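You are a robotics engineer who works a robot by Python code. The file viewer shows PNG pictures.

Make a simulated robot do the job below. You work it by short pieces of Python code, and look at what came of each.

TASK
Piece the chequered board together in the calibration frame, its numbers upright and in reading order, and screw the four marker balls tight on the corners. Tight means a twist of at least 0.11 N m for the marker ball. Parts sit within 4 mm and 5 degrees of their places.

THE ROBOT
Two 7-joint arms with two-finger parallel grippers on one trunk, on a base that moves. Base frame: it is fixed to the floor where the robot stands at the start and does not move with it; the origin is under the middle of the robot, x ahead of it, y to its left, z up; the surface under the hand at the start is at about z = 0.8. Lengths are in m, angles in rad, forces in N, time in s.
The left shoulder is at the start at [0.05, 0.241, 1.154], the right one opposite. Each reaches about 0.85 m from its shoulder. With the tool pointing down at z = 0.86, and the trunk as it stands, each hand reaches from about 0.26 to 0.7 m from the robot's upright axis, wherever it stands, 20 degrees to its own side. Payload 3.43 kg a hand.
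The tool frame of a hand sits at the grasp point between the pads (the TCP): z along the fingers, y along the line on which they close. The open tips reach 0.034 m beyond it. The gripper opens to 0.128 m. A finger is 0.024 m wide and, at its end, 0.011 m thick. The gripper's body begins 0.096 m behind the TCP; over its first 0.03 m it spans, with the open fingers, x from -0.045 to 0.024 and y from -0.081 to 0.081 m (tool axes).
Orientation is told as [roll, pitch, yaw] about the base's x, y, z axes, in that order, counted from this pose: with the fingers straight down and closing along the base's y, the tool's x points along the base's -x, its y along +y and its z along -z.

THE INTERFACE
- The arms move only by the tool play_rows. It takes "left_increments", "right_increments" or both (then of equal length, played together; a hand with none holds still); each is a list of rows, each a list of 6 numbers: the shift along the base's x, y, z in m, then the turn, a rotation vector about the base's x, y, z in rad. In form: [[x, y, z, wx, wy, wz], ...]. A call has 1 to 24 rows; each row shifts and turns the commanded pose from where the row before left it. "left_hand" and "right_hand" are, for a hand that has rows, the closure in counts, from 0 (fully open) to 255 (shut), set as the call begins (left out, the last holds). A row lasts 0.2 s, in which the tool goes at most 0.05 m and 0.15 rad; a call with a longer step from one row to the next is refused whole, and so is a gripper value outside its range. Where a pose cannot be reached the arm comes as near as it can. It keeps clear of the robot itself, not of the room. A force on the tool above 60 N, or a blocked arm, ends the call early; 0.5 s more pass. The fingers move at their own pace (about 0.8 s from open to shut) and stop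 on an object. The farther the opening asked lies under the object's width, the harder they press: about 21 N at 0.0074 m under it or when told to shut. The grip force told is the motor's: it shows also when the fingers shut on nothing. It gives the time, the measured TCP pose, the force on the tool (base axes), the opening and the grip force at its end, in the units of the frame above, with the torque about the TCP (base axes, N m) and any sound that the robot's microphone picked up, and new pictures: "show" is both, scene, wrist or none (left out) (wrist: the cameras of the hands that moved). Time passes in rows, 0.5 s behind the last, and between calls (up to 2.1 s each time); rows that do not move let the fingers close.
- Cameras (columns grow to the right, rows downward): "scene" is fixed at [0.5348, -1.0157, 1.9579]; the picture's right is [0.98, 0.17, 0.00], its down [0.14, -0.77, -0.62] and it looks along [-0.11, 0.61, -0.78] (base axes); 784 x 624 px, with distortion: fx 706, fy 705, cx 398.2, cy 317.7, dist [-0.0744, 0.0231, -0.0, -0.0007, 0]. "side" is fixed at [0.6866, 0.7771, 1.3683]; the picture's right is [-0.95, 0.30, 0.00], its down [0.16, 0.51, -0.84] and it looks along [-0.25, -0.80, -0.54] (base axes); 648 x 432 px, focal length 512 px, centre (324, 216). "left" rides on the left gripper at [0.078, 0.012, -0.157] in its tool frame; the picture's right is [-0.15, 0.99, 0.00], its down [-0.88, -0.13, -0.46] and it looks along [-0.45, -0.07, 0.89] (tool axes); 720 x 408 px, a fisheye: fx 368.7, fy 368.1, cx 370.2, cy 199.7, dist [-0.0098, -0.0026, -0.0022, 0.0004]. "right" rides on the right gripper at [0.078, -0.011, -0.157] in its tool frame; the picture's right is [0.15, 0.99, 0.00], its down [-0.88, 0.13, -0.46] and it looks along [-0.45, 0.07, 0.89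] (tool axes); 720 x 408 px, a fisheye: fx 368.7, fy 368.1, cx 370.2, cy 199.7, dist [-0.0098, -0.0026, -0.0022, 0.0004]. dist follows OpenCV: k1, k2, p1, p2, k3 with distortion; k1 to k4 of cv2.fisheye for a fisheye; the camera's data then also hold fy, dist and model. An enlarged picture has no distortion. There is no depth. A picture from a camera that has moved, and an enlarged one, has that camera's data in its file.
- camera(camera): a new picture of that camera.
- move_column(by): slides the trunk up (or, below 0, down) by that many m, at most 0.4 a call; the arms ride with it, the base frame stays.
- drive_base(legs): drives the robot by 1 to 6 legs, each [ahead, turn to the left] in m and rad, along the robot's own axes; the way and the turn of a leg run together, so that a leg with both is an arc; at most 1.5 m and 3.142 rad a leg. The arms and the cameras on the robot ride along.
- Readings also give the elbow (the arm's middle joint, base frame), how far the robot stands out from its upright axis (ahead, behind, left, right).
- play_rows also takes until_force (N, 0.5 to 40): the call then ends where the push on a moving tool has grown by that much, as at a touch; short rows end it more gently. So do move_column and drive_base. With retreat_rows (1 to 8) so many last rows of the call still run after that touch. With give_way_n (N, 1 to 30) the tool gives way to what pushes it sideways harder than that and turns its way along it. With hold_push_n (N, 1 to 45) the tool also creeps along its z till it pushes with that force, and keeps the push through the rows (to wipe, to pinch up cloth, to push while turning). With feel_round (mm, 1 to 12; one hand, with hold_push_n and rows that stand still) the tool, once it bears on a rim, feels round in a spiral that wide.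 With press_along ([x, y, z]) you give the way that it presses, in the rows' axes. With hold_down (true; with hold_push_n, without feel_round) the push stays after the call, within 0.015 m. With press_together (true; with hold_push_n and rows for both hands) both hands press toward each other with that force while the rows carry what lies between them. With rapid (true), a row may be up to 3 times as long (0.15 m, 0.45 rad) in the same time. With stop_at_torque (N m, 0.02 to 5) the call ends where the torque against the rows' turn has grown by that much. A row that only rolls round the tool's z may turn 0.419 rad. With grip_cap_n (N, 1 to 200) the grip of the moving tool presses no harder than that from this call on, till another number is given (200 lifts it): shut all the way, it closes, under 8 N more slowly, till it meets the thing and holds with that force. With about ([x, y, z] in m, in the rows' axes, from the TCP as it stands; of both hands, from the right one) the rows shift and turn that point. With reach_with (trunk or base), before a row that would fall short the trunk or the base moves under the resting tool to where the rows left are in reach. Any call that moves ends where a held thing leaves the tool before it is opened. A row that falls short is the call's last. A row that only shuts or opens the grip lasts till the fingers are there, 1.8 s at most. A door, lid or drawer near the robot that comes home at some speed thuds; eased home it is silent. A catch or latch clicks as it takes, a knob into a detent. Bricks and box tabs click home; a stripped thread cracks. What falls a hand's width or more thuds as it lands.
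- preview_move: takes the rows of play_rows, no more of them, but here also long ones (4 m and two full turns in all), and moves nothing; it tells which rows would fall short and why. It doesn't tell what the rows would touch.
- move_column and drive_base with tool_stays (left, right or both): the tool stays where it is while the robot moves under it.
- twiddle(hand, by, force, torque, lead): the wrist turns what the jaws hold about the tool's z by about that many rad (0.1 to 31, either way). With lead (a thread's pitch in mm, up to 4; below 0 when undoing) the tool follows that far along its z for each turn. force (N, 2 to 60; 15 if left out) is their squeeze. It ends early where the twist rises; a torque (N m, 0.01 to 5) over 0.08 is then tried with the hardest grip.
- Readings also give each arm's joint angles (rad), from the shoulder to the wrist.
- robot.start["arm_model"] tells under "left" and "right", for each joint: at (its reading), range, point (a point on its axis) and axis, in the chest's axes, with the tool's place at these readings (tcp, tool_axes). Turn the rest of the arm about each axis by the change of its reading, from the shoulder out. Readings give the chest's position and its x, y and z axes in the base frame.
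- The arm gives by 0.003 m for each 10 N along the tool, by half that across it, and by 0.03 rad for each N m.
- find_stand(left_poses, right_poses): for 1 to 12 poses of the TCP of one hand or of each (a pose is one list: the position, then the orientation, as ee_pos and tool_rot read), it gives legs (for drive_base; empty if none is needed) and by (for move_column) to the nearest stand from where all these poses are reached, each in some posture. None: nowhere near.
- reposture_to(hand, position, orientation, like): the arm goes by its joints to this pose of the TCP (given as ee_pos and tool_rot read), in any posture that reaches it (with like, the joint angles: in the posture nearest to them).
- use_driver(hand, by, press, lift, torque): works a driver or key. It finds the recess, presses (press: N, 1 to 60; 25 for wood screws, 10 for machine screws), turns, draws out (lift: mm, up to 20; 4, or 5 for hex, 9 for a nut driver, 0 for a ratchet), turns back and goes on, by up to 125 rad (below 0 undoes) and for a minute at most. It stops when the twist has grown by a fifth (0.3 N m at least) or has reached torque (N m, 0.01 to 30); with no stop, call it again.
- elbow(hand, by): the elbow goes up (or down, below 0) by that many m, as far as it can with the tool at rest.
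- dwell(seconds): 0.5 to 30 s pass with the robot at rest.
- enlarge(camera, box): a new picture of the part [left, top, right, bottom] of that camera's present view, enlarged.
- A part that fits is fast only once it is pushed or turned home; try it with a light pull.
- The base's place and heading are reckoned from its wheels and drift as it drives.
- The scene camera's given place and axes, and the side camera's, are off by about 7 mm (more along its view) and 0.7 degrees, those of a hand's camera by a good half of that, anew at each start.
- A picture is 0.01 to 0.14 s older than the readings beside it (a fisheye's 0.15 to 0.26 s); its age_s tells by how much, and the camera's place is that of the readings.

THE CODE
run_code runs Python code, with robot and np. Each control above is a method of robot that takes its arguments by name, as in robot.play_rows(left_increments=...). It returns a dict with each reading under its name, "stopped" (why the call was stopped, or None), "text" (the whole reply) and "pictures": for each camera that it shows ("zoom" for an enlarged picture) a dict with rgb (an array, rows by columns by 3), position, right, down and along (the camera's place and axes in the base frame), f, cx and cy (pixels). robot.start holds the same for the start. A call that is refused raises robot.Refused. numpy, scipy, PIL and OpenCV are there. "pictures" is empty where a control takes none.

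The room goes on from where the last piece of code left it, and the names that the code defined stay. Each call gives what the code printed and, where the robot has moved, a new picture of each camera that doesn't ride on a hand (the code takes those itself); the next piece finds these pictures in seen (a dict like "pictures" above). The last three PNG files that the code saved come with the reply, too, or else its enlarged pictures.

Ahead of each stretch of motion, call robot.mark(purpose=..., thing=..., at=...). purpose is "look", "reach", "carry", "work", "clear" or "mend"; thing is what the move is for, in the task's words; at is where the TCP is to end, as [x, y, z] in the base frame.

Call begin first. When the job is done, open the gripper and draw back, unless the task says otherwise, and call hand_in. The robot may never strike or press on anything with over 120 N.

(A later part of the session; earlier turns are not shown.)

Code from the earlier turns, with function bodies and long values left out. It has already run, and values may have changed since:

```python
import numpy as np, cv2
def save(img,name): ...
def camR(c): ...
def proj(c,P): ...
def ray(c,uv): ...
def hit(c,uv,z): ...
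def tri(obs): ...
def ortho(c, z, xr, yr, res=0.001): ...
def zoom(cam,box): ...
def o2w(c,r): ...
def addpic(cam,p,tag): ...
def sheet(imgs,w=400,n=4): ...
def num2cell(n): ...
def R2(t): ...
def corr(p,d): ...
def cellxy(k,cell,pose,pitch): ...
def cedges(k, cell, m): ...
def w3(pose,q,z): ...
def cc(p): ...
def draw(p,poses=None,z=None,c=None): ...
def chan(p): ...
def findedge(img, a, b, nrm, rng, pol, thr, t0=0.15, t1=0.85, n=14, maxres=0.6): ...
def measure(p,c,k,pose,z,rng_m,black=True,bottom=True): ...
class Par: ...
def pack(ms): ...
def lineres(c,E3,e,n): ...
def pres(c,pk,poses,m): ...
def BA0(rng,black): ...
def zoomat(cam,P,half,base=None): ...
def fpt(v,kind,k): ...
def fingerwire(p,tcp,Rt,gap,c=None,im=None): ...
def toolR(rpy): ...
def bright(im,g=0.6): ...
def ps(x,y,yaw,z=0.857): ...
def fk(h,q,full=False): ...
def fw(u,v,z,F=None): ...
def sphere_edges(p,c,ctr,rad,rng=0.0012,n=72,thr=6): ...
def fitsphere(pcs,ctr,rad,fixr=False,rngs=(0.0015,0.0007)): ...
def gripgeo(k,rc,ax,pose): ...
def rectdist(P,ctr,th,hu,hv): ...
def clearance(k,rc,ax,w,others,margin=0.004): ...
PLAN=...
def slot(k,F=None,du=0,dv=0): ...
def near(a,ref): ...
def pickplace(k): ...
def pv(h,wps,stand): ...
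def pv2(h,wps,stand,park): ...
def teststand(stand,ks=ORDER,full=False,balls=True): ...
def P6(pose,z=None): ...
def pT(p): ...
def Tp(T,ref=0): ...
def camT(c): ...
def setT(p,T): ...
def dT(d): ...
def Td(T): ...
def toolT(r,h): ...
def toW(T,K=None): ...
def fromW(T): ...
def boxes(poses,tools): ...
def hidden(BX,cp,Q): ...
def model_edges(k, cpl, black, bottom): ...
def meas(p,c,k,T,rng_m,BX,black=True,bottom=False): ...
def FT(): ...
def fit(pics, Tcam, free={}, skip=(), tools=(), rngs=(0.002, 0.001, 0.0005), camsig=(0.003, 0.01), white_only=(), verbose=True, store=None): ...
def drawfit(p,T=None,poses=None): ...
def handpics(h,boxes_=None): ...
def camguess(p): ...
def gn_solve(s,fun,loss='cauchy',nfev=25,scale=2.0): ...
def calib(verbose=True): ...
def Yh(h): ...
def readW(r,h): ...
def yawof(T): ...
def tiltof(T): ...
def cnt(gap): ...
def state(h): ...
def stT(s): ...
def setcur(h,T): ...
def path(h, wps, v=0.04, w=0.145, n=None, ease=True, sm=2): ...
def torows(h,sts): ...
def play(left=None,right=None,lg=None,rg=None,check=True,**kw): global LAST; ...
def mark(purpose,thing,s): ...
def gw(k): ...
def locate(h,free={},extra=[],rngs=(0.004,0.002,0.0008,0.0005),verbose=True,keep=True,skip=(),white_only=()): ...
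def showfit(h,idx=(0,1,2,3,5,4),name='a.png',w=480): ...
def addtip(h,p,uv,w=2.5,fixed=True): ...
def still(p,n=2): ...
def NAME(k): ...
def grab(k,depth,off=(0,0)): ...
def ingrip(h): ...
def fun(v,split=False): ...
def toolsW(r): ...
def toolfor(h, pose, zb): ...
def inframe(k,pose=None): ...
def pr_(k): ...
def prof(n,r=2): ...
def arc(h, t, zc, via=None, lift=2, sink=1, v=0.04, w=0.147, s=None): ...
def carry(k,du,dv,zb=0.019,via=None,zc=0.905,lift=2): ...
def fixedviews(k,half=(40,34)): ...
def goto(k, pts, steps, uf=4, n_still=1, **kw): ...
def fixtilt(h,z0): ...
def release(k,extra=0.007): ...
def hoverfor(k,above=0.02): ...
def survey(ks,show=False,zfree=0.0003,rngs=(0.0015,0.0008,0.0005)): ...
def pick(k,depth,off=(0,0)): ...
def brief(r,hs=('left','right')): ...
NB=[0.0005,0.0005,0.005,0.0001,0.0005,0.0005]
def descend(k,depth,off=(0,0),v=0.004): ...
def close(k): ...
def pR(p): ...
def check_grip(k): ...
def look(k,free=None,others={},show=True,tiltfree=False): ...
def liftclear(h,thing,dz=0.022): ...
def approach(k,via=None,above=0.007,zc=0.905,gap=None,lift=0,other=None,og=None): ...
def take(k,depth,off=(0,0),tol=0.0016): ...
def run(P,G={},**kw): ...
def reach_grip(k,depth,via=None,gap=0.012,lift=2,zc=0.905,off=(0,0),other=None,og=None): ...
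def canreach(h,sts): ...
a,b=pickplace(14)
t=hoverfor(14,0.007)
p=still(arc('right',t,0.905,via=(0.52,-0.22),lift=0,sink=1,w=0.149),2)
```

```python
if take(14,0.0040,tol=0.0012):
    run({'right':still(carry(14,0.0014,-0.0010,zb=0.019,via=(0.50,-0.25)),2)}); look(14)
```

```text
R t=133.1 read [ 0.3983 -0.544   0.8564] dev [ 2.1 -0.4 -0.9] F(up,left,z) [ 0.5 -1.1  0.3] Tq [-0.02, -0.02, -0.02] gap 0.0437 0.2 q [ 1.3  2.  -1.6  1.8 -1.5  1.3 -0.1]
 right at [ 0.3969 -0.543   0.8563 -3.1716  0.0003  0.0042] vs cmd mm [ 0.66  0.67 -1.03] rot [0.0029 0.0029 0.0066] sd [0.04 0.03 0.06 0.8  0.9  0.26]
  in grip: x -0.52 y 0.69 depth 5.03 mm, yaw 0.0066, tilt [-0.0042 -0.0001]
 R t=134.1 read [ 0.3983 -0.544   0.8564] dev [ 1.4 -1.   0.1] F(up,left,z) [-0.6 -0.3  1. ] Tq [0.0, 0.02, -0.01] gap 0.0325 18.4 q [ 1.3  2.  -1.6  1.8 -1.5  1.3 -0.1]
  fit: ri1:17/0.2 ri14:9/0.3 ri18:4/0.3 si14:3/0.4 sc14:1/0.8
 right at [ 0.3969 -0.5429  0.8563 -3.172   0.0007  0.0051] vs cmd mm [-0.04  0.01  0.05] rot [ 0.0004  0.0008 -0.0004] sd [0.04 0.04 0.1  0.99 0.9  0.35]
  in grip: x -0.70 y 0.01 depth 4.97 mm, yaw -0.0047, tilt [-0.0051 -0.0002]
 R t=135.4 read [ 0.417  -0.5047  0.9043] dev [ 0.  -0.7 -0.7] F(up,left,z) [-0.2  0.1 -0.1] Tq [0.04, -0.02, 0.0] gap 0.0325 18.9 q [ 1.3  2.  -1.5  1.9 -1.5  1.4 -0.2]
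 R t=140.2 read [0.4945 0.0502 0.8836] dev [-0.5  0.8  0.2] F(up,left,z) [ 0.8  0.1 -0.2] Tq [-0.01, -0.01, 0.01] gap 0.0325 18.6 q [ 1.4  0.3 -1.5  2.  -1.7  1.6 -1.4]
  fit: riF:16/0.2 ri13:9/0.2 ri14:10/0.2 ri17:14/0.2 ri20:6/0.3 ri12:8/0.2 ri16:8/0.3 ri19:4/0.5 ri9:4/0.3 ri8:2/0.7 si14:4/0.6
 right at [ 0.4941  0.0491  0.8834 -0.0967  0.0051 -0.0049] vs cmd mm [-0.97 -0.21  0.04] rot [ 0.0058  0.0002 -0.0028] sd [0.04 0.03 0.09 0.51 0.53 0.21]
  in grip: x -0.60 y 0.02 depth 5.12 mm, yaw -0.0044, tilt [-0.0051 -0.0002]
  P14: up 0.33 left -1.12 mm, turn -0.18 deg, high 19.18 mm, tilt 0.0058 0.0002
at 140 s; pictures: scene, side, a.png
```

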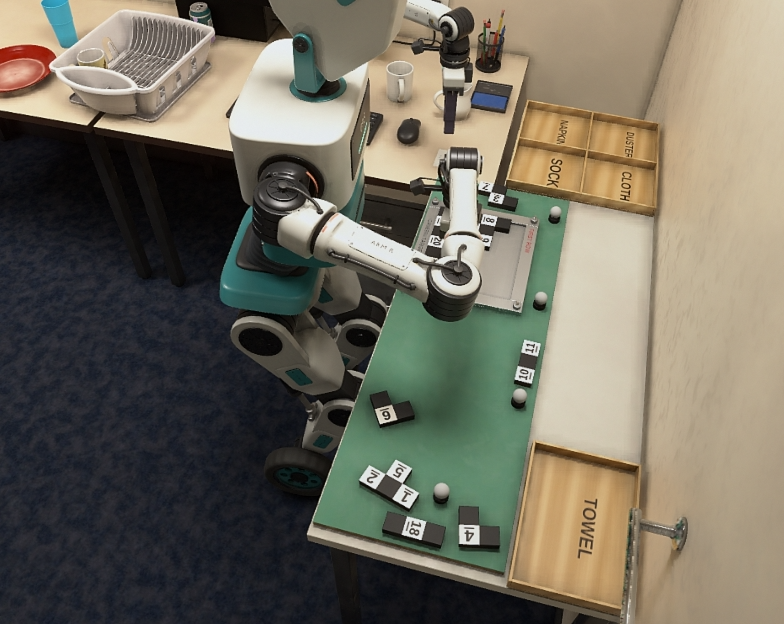

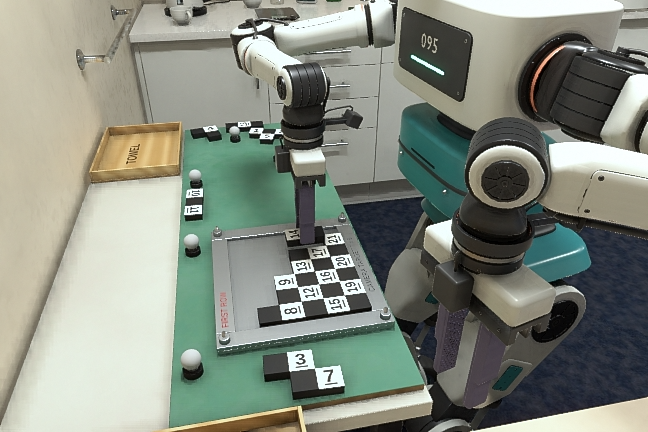

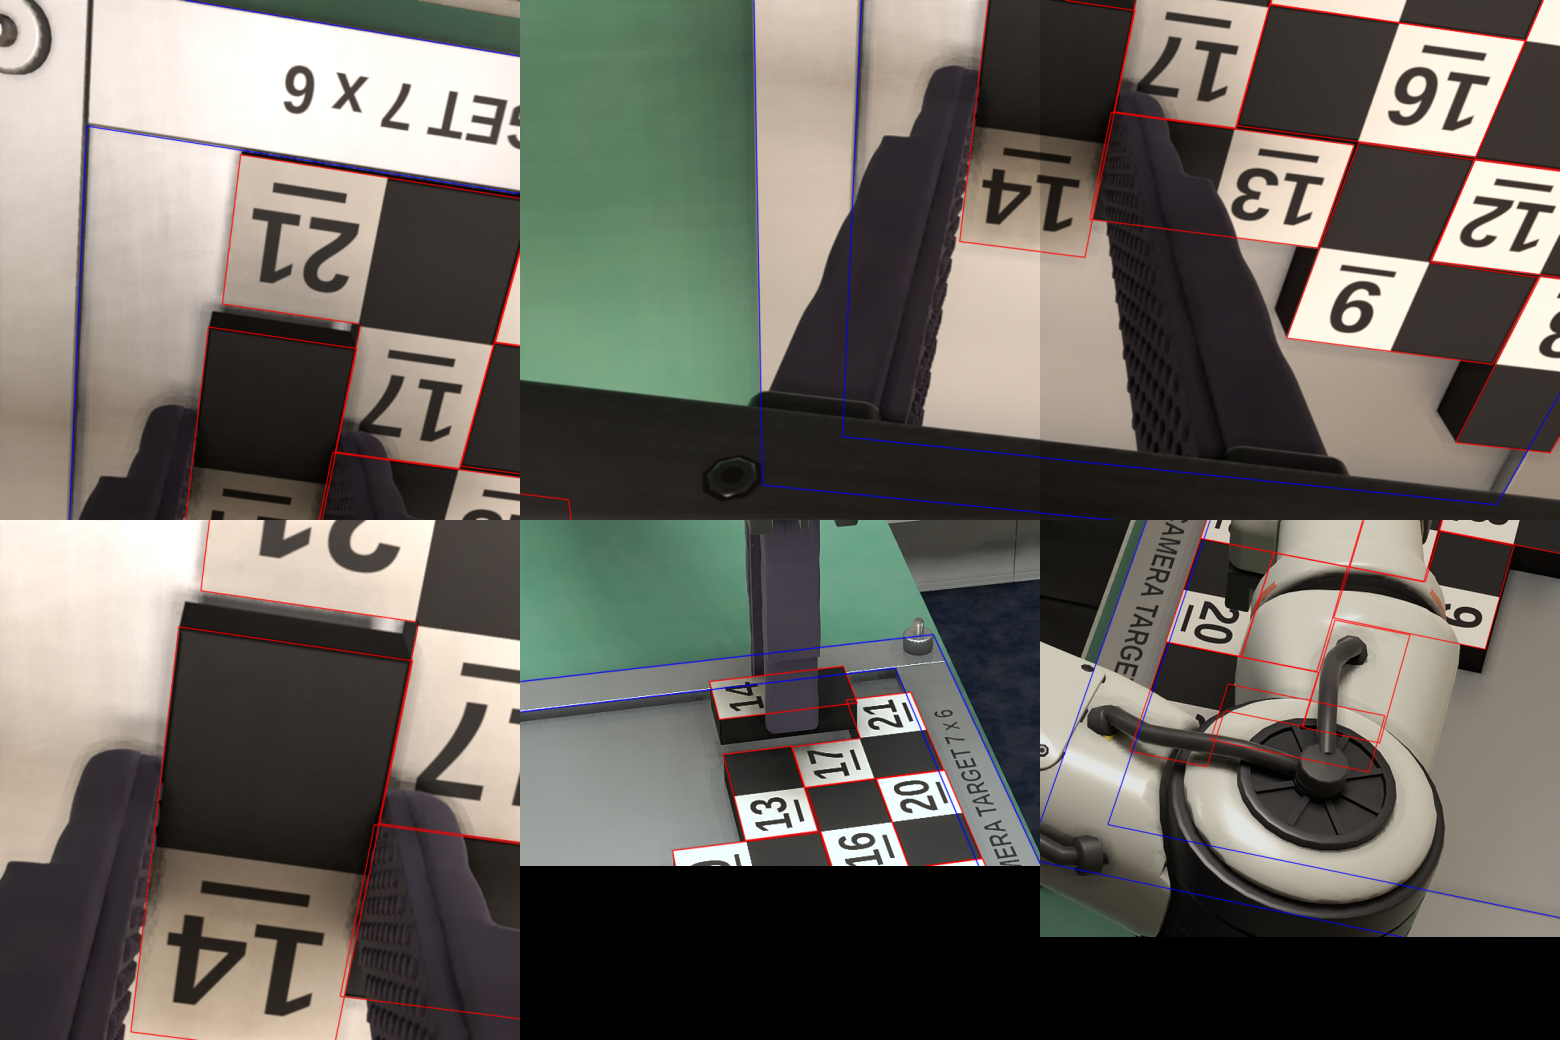

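```python
goto(14,[(1.3,-0.9,16),(1.0,-0.6,8.2),(-1.1,1.8,6.2)],[1,3,5],uf=3,n_still=2); look(14,others={13:NB,17:NB,9:NB})
```

```text
R t=142.6 read [0.4917 0.0532 0.8701] dev [-1.2  0.8 -0.3] F(up,left,z) [ 0.1 -0.6  0. ] Tq [-0.01, 0.0, -0.01] gap 0.0325 19.1 q [ 1.4  0.3 -1.5  2.  -1.8  1.6 -1.4]
  fit: riF:15/0.2 ri13:5/0.2 ri14:11/0.2 ri17:12/0.2 ri12:6/0.1 ri16:8/0.3 ri19:4/0.3 ri20:5/0.1 ri9:4/0.2 ri8:2/0.7 si9:3/0.2 si13:4/0.1 si14:4/0.2 si17:7/0.1 sc9:2/0.2 sc17:2/0.3
 right at [ 0.493   0.0526  0.8693 -0.0892 -0.0035 -0.006 ] vs cmd mm [ 0.05  0.26 -1.11] rot [-0.0029 -0.0009  0.0044] sd [0.04 0.04 0.08 0.52 0.58 0.3 ]
  in grip: x -0.59 y -0.01 depth 5.16 mm, yaw -0.0035, tilt [-0.0051 -0.0002]
  P14: up -1.06 left 1.96 mm, turn 0.21 deg, high 5.14 mm, tilt -0.0029 -0.0009
  P13: up -0.51 left 1.40 mm, turn 0.03 deg, high -0.04 mm, tilt -0.0001 0.0003
  P17: up -0.53 left 1.41 mm, turn -0.13 deg, high -0.10 mm, tilt 0.0012 0.0005
  P9: up -0.77 left 0.78 mm, turn -0.51 deg, high -0.01 mm, tilt 0.0015 -0.0000
at 143 s; pictures: scene, side, a.png
```

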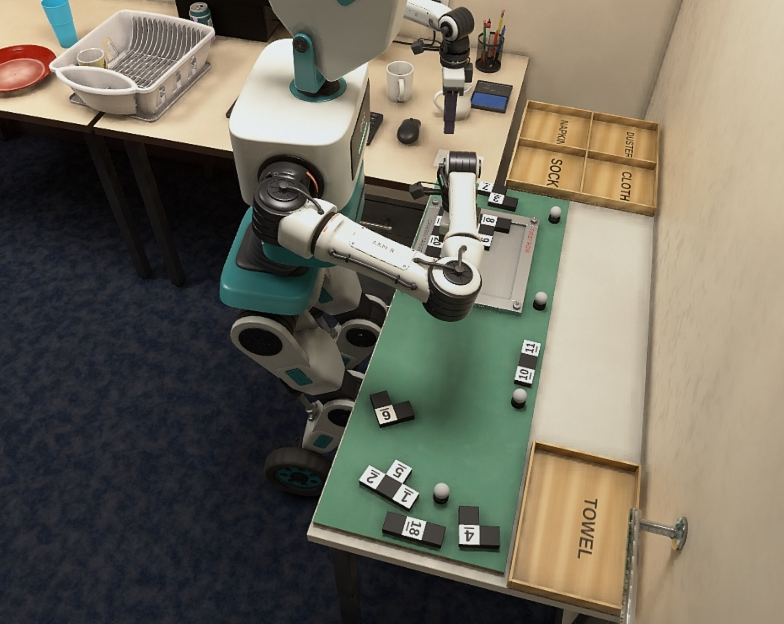

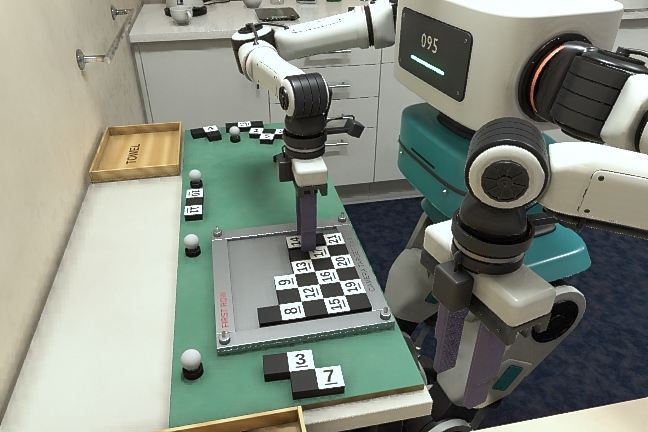

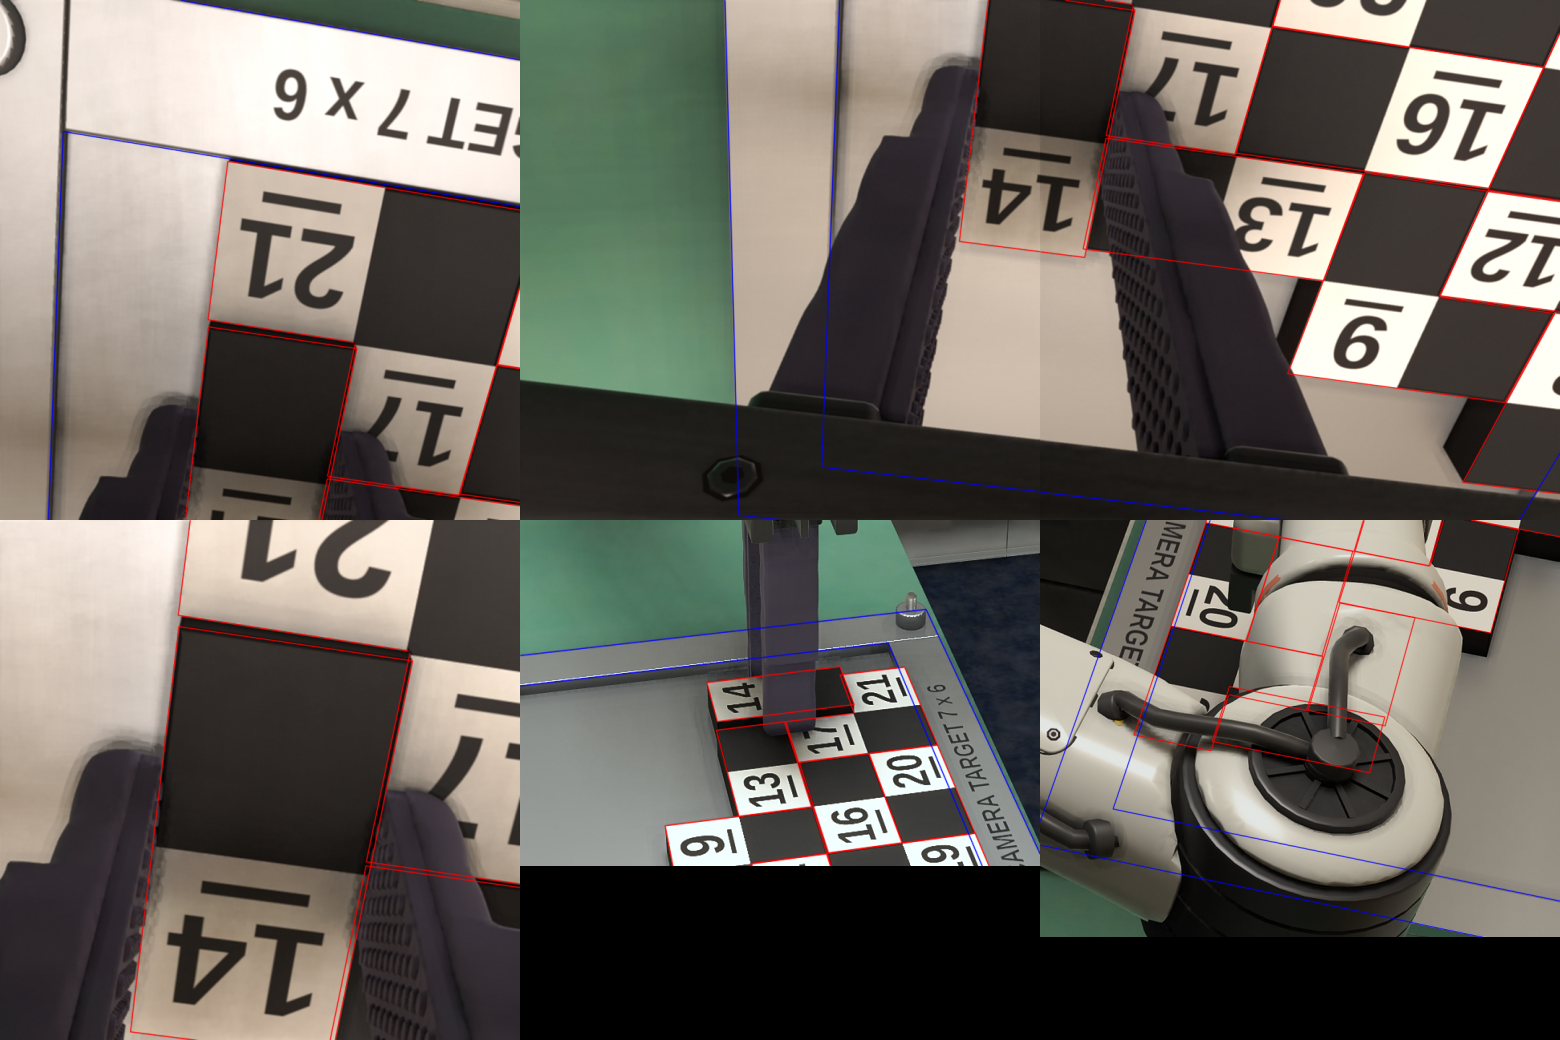

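```python
def approach(k,via=None,above=0.007,zc=0.905,gap=0.008,lift=0,sink=1,other=None,og=None,v=0.044):
    h=PLAN[k][0]; t=hoverfor(k,above); mark('reach',NAME(k),t)
    Pp={h:still(arc(h,t,zc,via=via,lift=lift,sink=sink,v=v),3)}; G={h:gw(k)+gap}
    if other is not None:
        o='left' if h=='right' else 'right'; Pp[o]=other
        if og is not None: G[o]=og
    return run(Pp,G)
release(14); liftclear('right',NAME(14))
approach(18,via=(0.52,-0.25),sink=2,gap=0.009)
survey([14,13,17,9]); check_grip(18)
```

```text
R t=143.4 read [0.4918 0.0532 0.8701] dev [-1.1  0.6  0.8] F(up,left,z) [ 0.6 -0.6  0. ] Tq [0.0, 0.0, -0.01] gap 0.0403 0.1 q [ 1.4  0.3 -1.5  2.  -1.8  1.6 -1.4]
 R t=144.2 read [0.4919 0.051  0.893 ] dev [-1.  -1.6  1.6] F(up,left,z) [ 0.2 -0.6  0.4] Tq [-0.03, -0.04, -0.03] gap 0.0403 0.0 q [ 1.4  0.3 -1.5  2.  -1.7  1.6 -1.4]
 R t=148.5 read [ 0.5032 -0.5462  0.8695] dev [-0.2  0.3  1.1] F(up,left,z) [0.1 0.1 0.2] Tq [-0.02, -0.01, -0.01] gap 0.111 0.0 q [ 1.2  1.7 -1.4  1.5 -1.5  1.4 -1.6]
  fit: si9:15/0.2 si13:16/0.2 si14:11/0.2 si17:20/0.1 sc9:16/0.3 sc13:16/0.3 sc14:15/0.4 sc17:24/0.3
  P14: up -1.05 left 1.80 mm, turn 0.09 deg, high -0.08 mm, tilt 0.0006 -0.0001
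  P13: up -0.46 left 1.38 mm, turn 0.09 deg, high -0.05 mm, tilt 0.0000 0.0006
  P17: up -0.51 left 1.56 mm, turn -0.04 deg, high -0.16 mm, tilt 0.0007 0.0000
  P9: up -0.75 left 0.80 mm, turn -0.44 deg, high -0.03 mm, tilt 0.0016 -0.0002
  fit: ri1:19/0.1 ri18:25/0.1 ri4:12/0.3
 right at [ 0.503  -0.5462  0.8692 -1.6796  0.0012 -0.001 ] vs cmd mm [-0.42  0.37  0.9 ] rot [ 0.0012 -0.001  -0.0025] sd [0.04 0.03 0.04 0.43 0.75 0.2 ]
  in grip: x -0.37 y 0.42 depth -7.90 mm, yaw -0.0025, tilt [0.0013 0.0008]
at 149 s; pictures: scene, side, a.png
```

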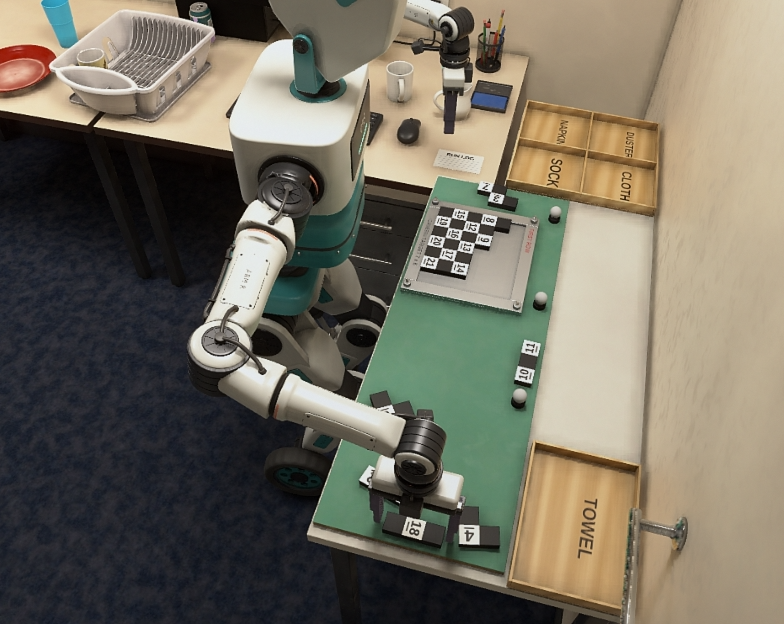

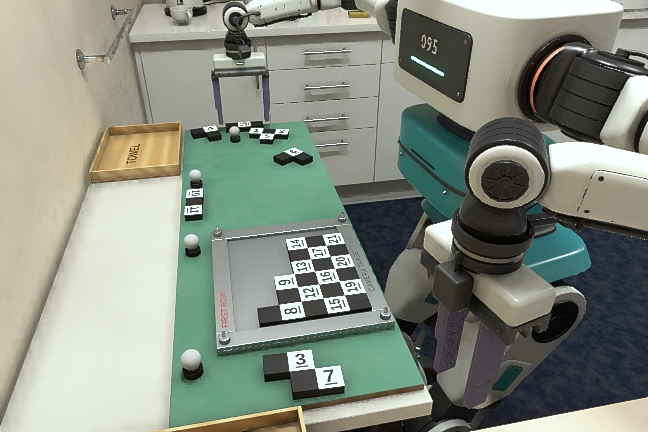

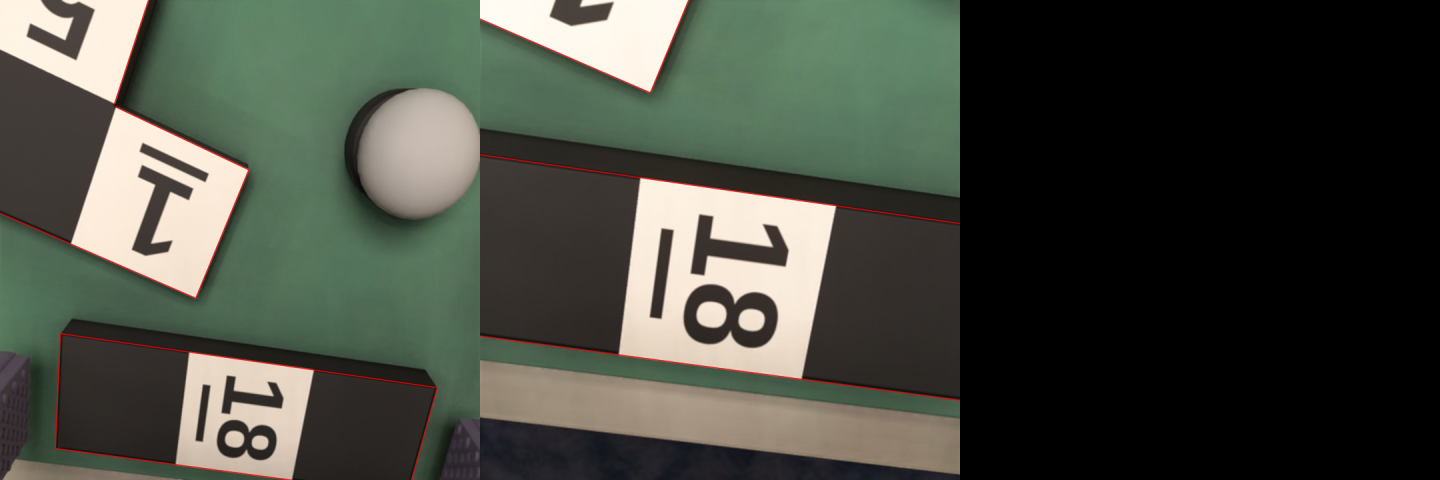

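```python
if take(18,0.006):
    run({'right':still(carry(18,0.0018,0.0002,zb=0.019,via=(0.50,-0.26),zc=0.912,lift=3),2)}); look(18)
```

```text
R t=149.9 read [ 0.5038 -0.547   0.855 ] dev [ 0.5 -0.5 -0.3] F(up,left,z) [-0.9  0.3 -0.9] Tq [0.0, 0.01, -0.02] gap 0.111 0.1 q [ 1.2  1.7 -1.5  1.5 -1.5  1.3 -1.6]
 right at [ 0.5032 -0.5463  0.8547 -1.6794  0.0015 -0.0008] vs cmd mm [-0.2   0.28 -0.59] rot [ 0.0009 -0.0003 -0.0023] sd [0.03 0.02 0.04 0.42 0.74 0.21]
  in grip: x -0.30 y 0.21 depth 6.59 mm, yaw -0.0023, tilt [0.0016 0.0006]
 R t=150.9 read [ 0.5038 -0.547   0.8549] dev [ 0.7 -0.8  0.2] F(up,left,z) [-0.6  0.1  0.7] Tq [-0.01, 0.01, 0.01] gap 0.1004 17.8 q [ 1.2  1.7 -1.5  1.5 -1.5  1.3 -1.6]
  fit: ri1:18/0.2 ri18:17/0.3 ri4:12/0.4 si18:6/0.3 sc18:3/0.5
 right at [ 0.503  -0.5467  0.8546 -1.6797  0.0013 -0.0013] vs cmd mm [-0.17 -0.42 -0.12] rot [-0.0001 -0.0005 -0.0003] sd [0.03 0.03 0.05 0.47 0.82 0.21]
  in grip: x 0.16 y 0.00 depth 6.71 mm, yaw -0.0031, tilt [0.0013 0.0004]
 R t=155.8 read [0.4762 0.0165 0.8821] dev [-0.2 -1.3  0.4] F(up,left,z) [0.  1.1 0.3] Tq [0.0, -0.03, -0.01] gap 0.1004 17.7 q [ 1.4  0.5 -1.5  2.1 -1.7  1.6  0.2]
  fit: ri17:12/0.2 ri18:16/0.3 ri20:2/0.3 riF:12/0.4 ri13:5/0.2 ri14:7/0.3 ri9:1/0.7 si18:6/0.2
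 right at [ 0.4762  0.0172  0.882  -1.6642  0.0047 -0.    ] vs cmd mm [-0.07 -0.56  0.35] rot [ 0.0034  0.0004 -0.001 ] sd [0.05 0.04 0.06 0.87 0.9  0.31]
  in grip: x 0.11 y 0.02 depth 6.48 mm, yaw -0.0038, tilt [0.0013 0.0004]
  P18: up 1.78 left -0.32 mm, turn -0.02 deg, high 19.13 mm, tilt 0.0034 0.0004
at 156 s; pictures: scene, side, a.png
```

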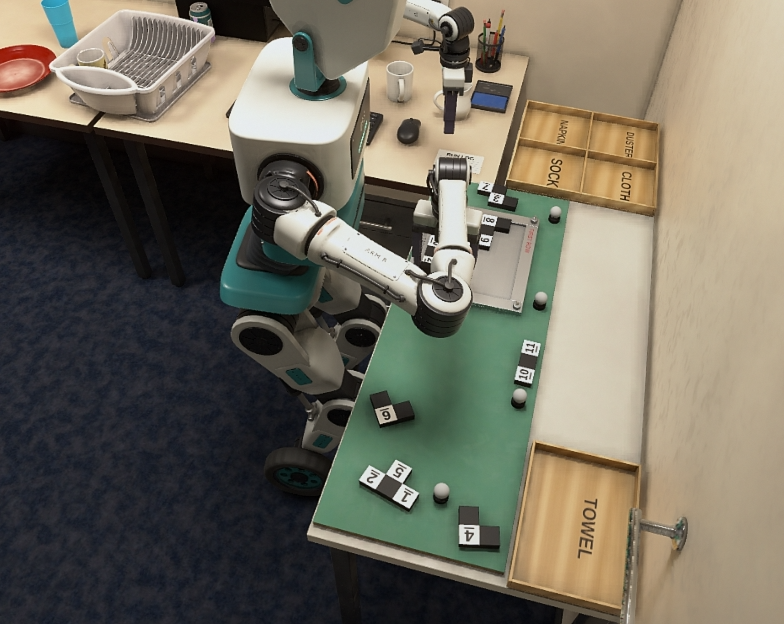

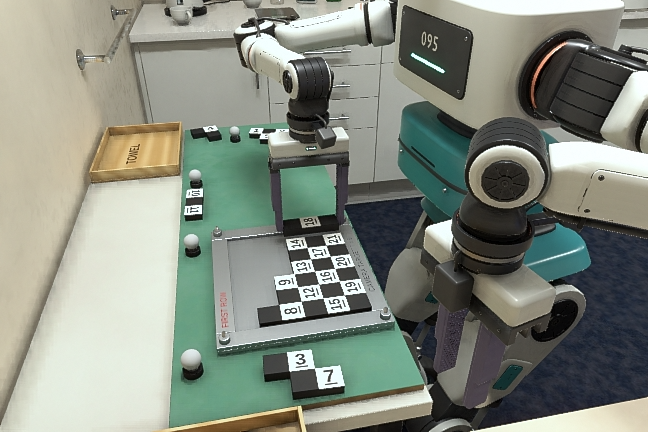

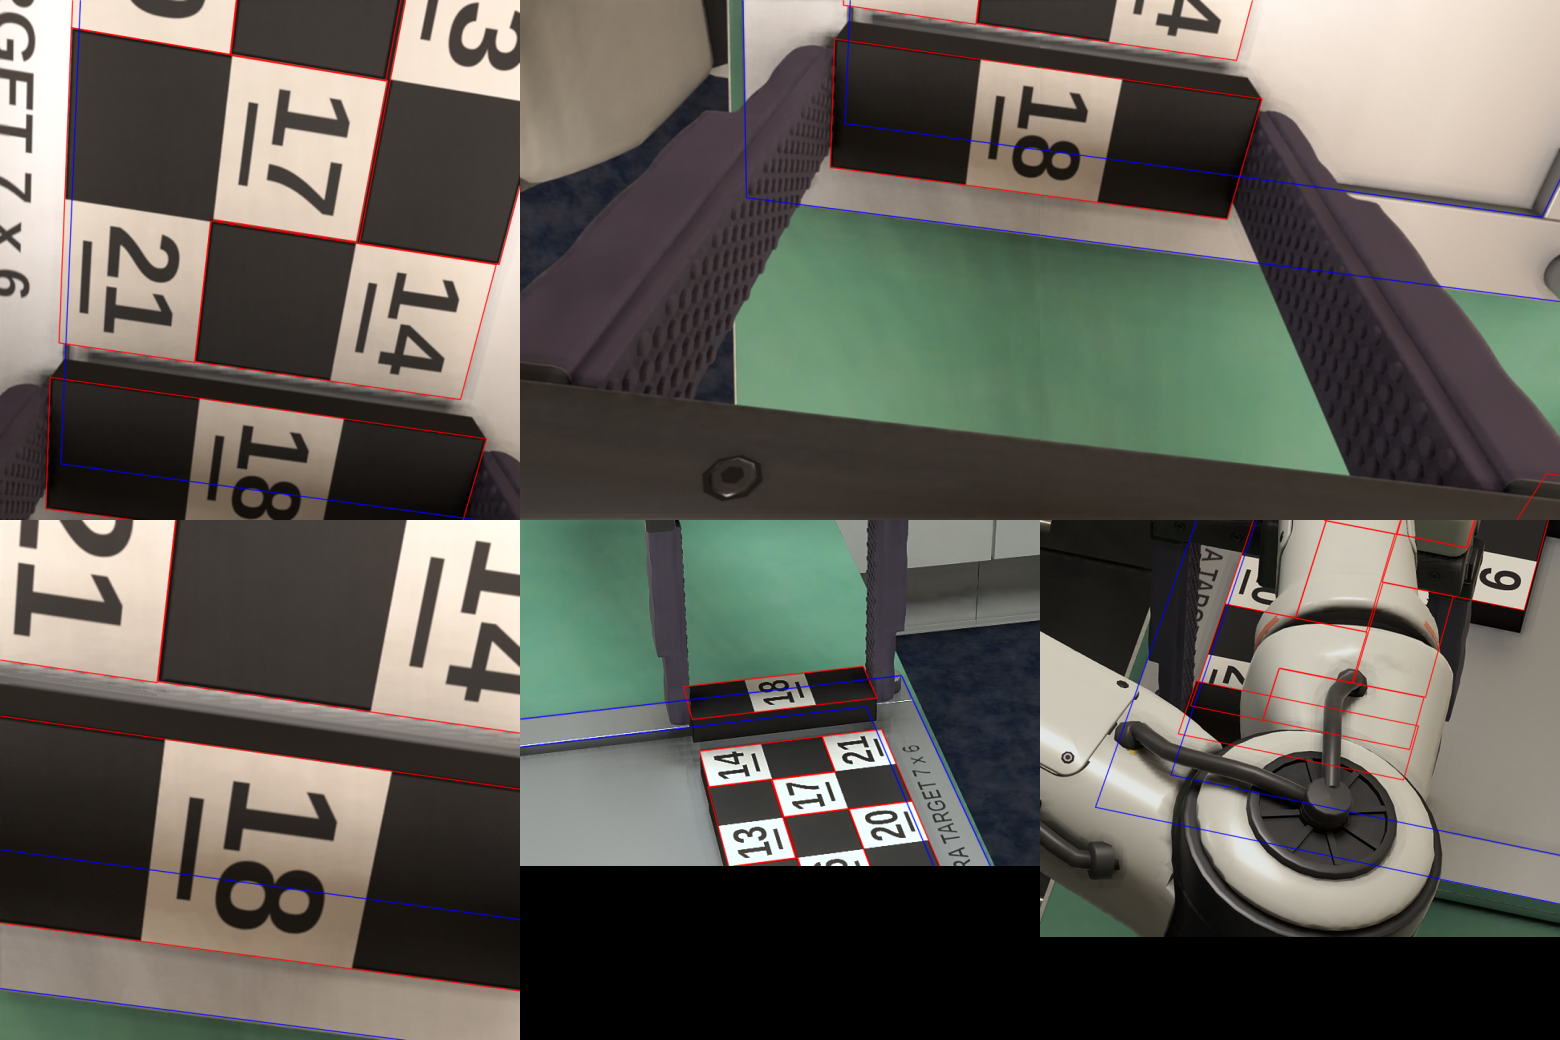

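```python
goto(18,[(1.7,0.2,13),(1.4,1.3,8.5),(1.0,1.2,3.5),(-0.7,1.0,0.8)],[2,2,2,4],uf=3,n_still=2); look(18,others={14:NB,17:NB})
```

```text
R t=158.4 read [0.4747 0.0178 0.8631] dev [ 0.8 -1.  -0.6] F(up,left,z) [-0.7  0.5 -0.9] Tq [0.03, -0.02, -0.01] gap 0.1004 18.0 q [ 1.3  0.4 -1.5  2.1 -1.8  1.6  0.2]
  fit: ri17:13/0.1 ri18:17/0.2 ri20:2/0.2 riF:12/0.3 ri13:4/0.2 ri14:11/0.3 ri9:1/0.6 si14:4/0.2 si17:8/0.2 si18:6/0.2 sc17:1/0.1
 right at [ 0.4741  0.0181  0.8636 -1.6635 -0.0017 -0.0006] vs cmd mm [ 0.23 -0.73 -0.1 ] rot [-0.003  -0.0001  0.0003] sd [0.04 0.05 0.06 0.89 0.88 0.41]
  in grip: x 0.15 y 0.02 depth 6.59 mm, yaw -0.0033, tilt [0.0013 0.0004]
  P18: up -0.40 left 0.26 mm, turn -0.01 deg, high 0.80 mm, tilt -0.0030 -0.0001
  P14: up -1.08 left 1.82 mm, turn 0.11 deg, high -0.08 mm, tilt 0.0005 0.0000
  P17: up -0.52 left 1.55 mm, turn -0.02 deg, high -0.07 mm, tilt 0.0007 0.0001
at 158 s; pictures: scene, side, a.png
```

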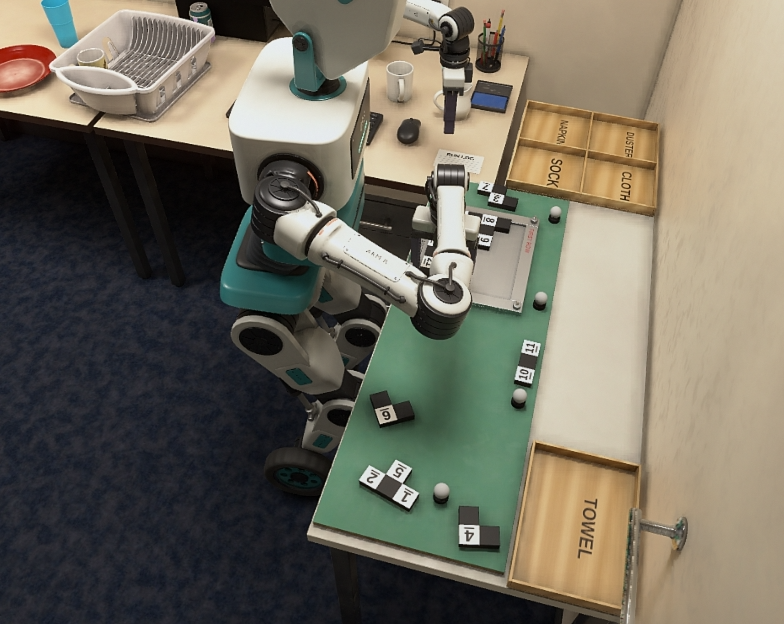

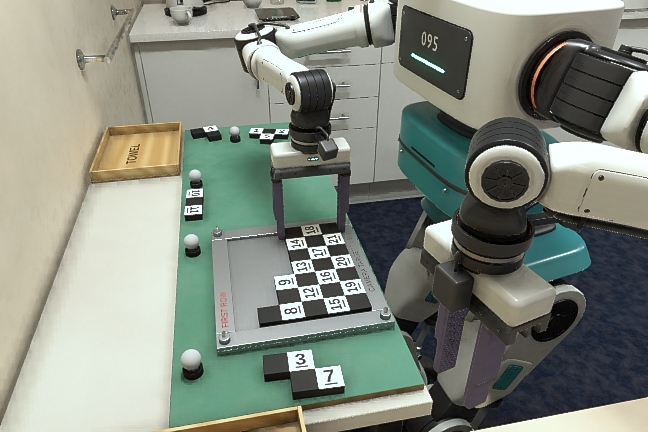

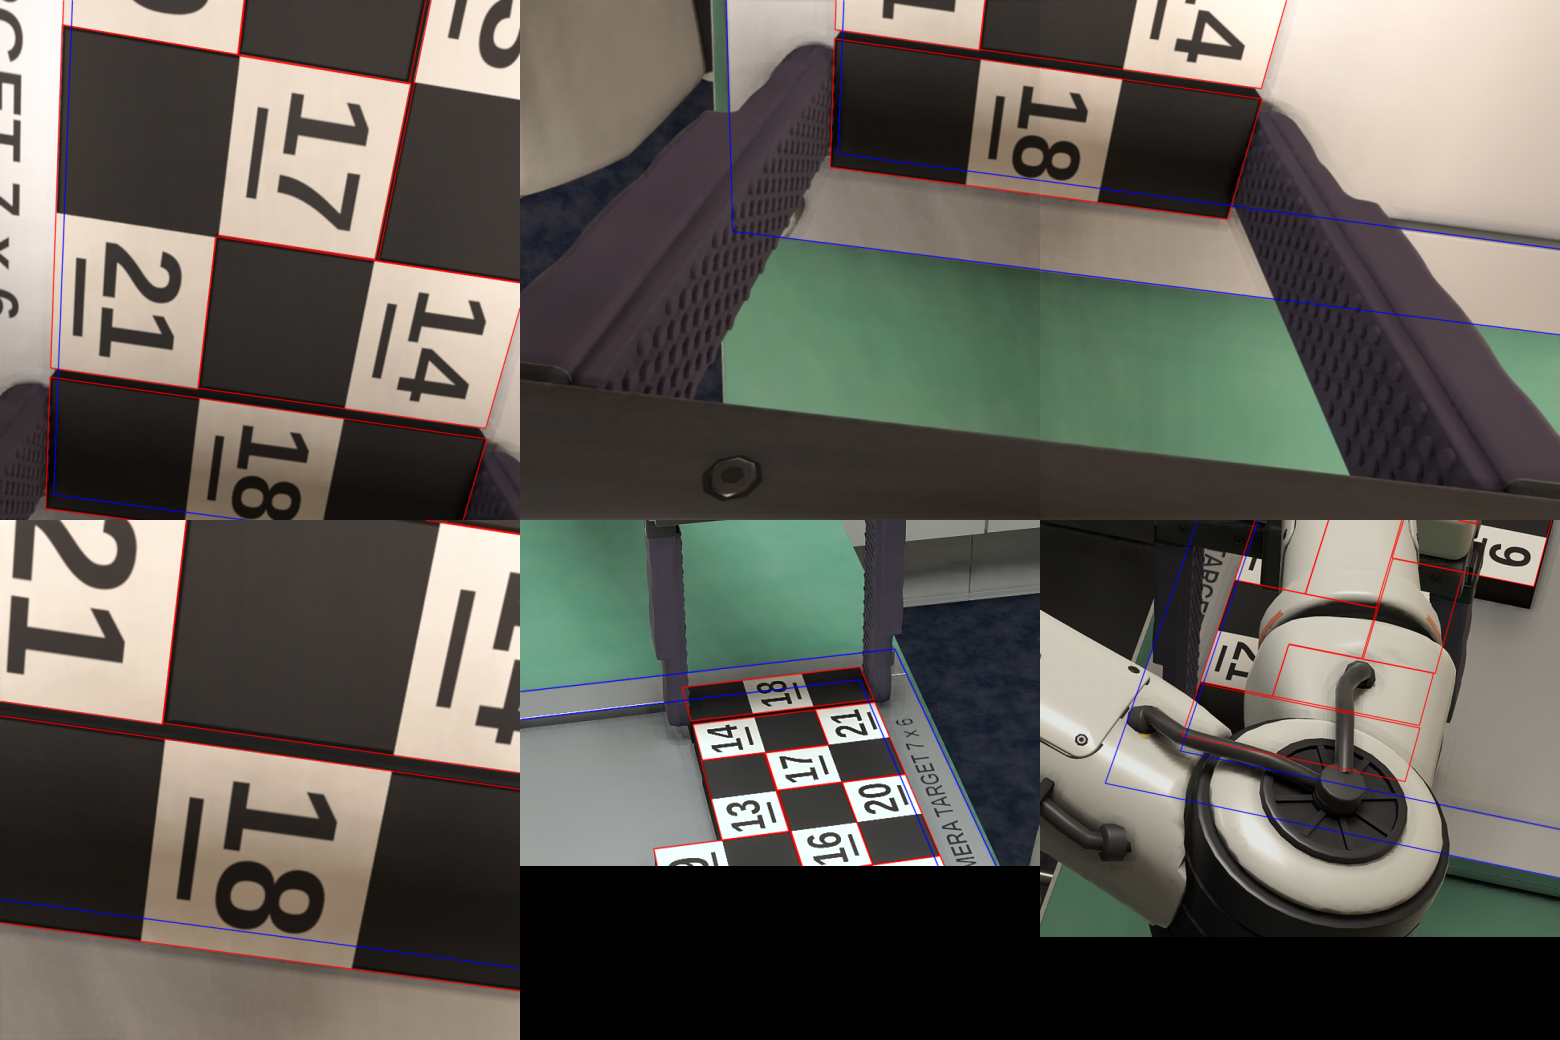

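```python
release(18); liftclear('right',NAME(18),0.026)
reach_grip(6,0.0065,via=(0.49,-0.16),lift=0,gap=0.014)
survey([18,14]); check_grip(6)
```

```text
R t=159.2 read [0.4748 0.0178 0.8631] dev [ 0.6 -0.3 -0.5] F(up,left,z) [-0.6  1.   0.8] Tq [-0.01, 0.01, -0.01] gap 0.1083 0.0 q [ 1.3  0.4 -1.5  2.1 -1.8  1.6  0.2]
 R t=160.0 read [0.4733 0.0182 0.8892] dev [-0.8  0.1 -0.4] F(up,left,z) [-0.4 -0.  -0.5] Tq [0.0, 0.02, 0.01] gap 0.1083 0.0 q [ 1.4  0.4 -1.5  2.1 -1.7  1.7  0.2]
 R t=163.3 read [ 0.4335 -0.331   0.8557] dev [ 0.7 -1.7  0.9] F(up,left,z) [-0.   0.4 -0.5] Tq [-0.01, 0.0, 0.01] gap 0.0816 0.1 q [ 1.2  1.8 -1.5  2.3 -1.7  1.3 -1.4]
  fit: si14:11/0.1 si18:8/0.1 sc14:15/0.4 sc18:8/0.3
  P18: up -0.29 left 0.24 mm, turn -0.12 deg, high -0.09 mm, tilt 0.0002 0.0006
  P14: up -1.05 left 1.78 mm, turn 0.10 deg, high -0.06 mm, tilt -0.0001 0.0001
  fit: ri6:23/0.2
 right at [ 0.4336 -0.3296  0.855  -1.0991  0.0022 -0.0003] vs cmd mm [ 0.73 -0.36  0.14] rot [ 0.0022 -0.0003 -0.002 ] sd [0.06 0.04 0.09 1.14 1.17 0.59]
  in grip: x 0.60 y -0.52 depth 6.36 mm, yaw -0.0020, tilt [0.0018 0.0013]
at 163 s; pictures: scene, side, a.png
```

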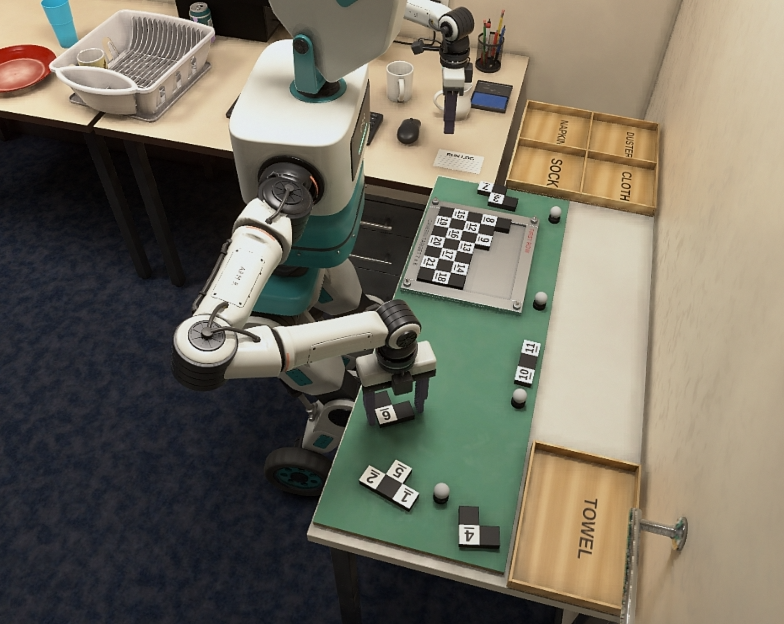

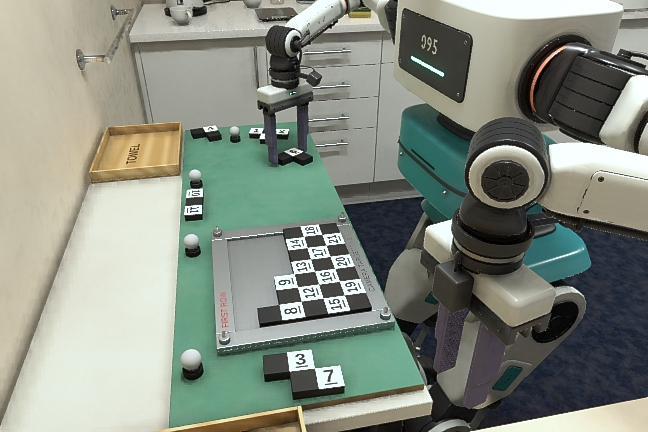

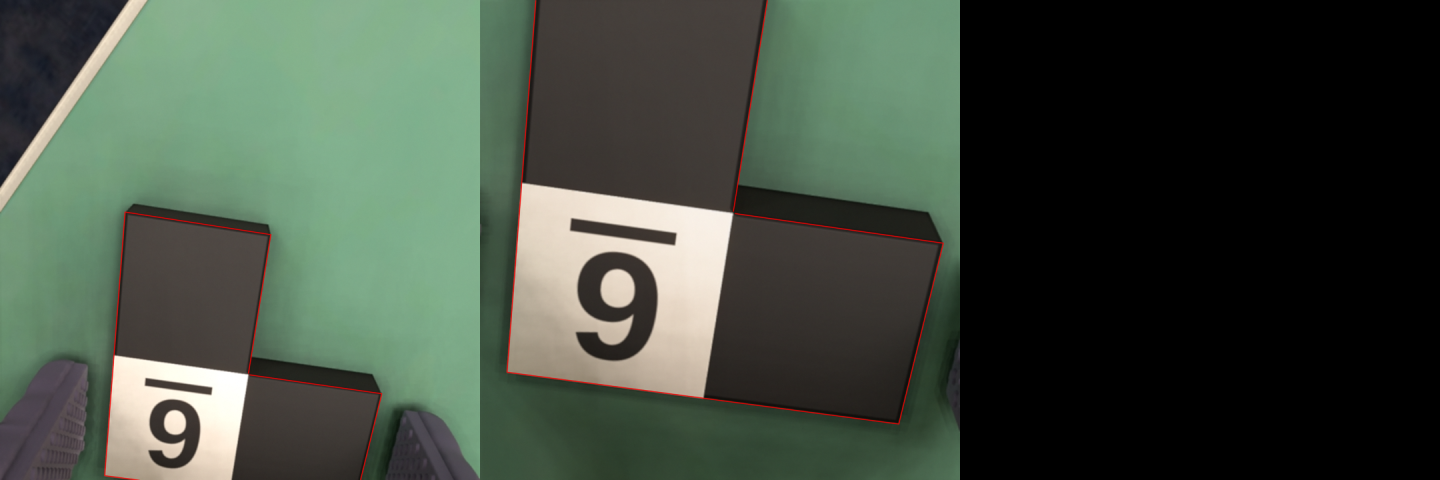

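```python
if close(6):
    run({'right':still(carry(6,0.0013,-0.0012,zb=0.019,via=(0.54,-0.11)),2)}); look(6)
```

```text
R t=164.3 read [ 0.4334 -0.331   0.8557] dev [-0.1 -1.3  0.7] F(up,left,z) [ 0.  -0.4  0. ] Tq [0.0, -0.01, -0.04] gap 0.0665 18.8 q [ 1.2  1.8 -1.5  2.3 -1.7  1.3 -1.4]
  fit: ri6:15/0.2 si6:4/0.3 sc6:4/0.1
 right at [ 0.4334 -0.3295  0.8549 -1.0934  0.0032  0.0004] vs cmd mm [-0.18  0.16 -0.02] rot [0.001  0.0007 0.0058] sd [0.07 0.07 0.12 1.16 1.12 1.11]
  in grip: x 0.59 y 0.09 depth 6.41 mm, yaw -0.0008, tilt [0.003  0.0003]
 R t=168.6 read [0.5888 0.1278 0.8819] dev [-0.3  1.4 -0. ] F(up,left,z) [-0.3 -0.6 -0.1] Tq [0.01, -0.01, 0.0] gap 0.0665 19.9 q [ 1.4  0.1 -1.5  1.4 -1.7  1.6 -1.7]
  fit: ri6:13/0.3 ri14:4/0.3 ri17:3/0.1 ri18:2/0.1 riF:21/0.2 ri9:6/0.1 ri12:10/0.2 ri13:2/0.1 ri16:5/1.0 ri3:6/0.3 ri8:7/0.4 ri19:1/0.6 si6:4/0.4 sc6:1/0.1
 right at [ 0.5896  0.1275  0.8811 -0.0889  0.0028 -0.0016] vs cmd mm [ 0.47  1.15 -0.82] rot [ 0.0022 -0.0046  0.0012] sd [0.04 0.03 0.06 0.33 0.66 0.15]
  in grip: x 0.62 y 0.09 depth 6.35 mm, yaw 0.0002, tilt [0.003  0.0003]
  P6: up 1.76 left 0.06 mm, turn 0.01 deg, high 18.05 mm, tilt 0.0023 -0.0046
at 169 s; pictures: scene, side, a.png
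```

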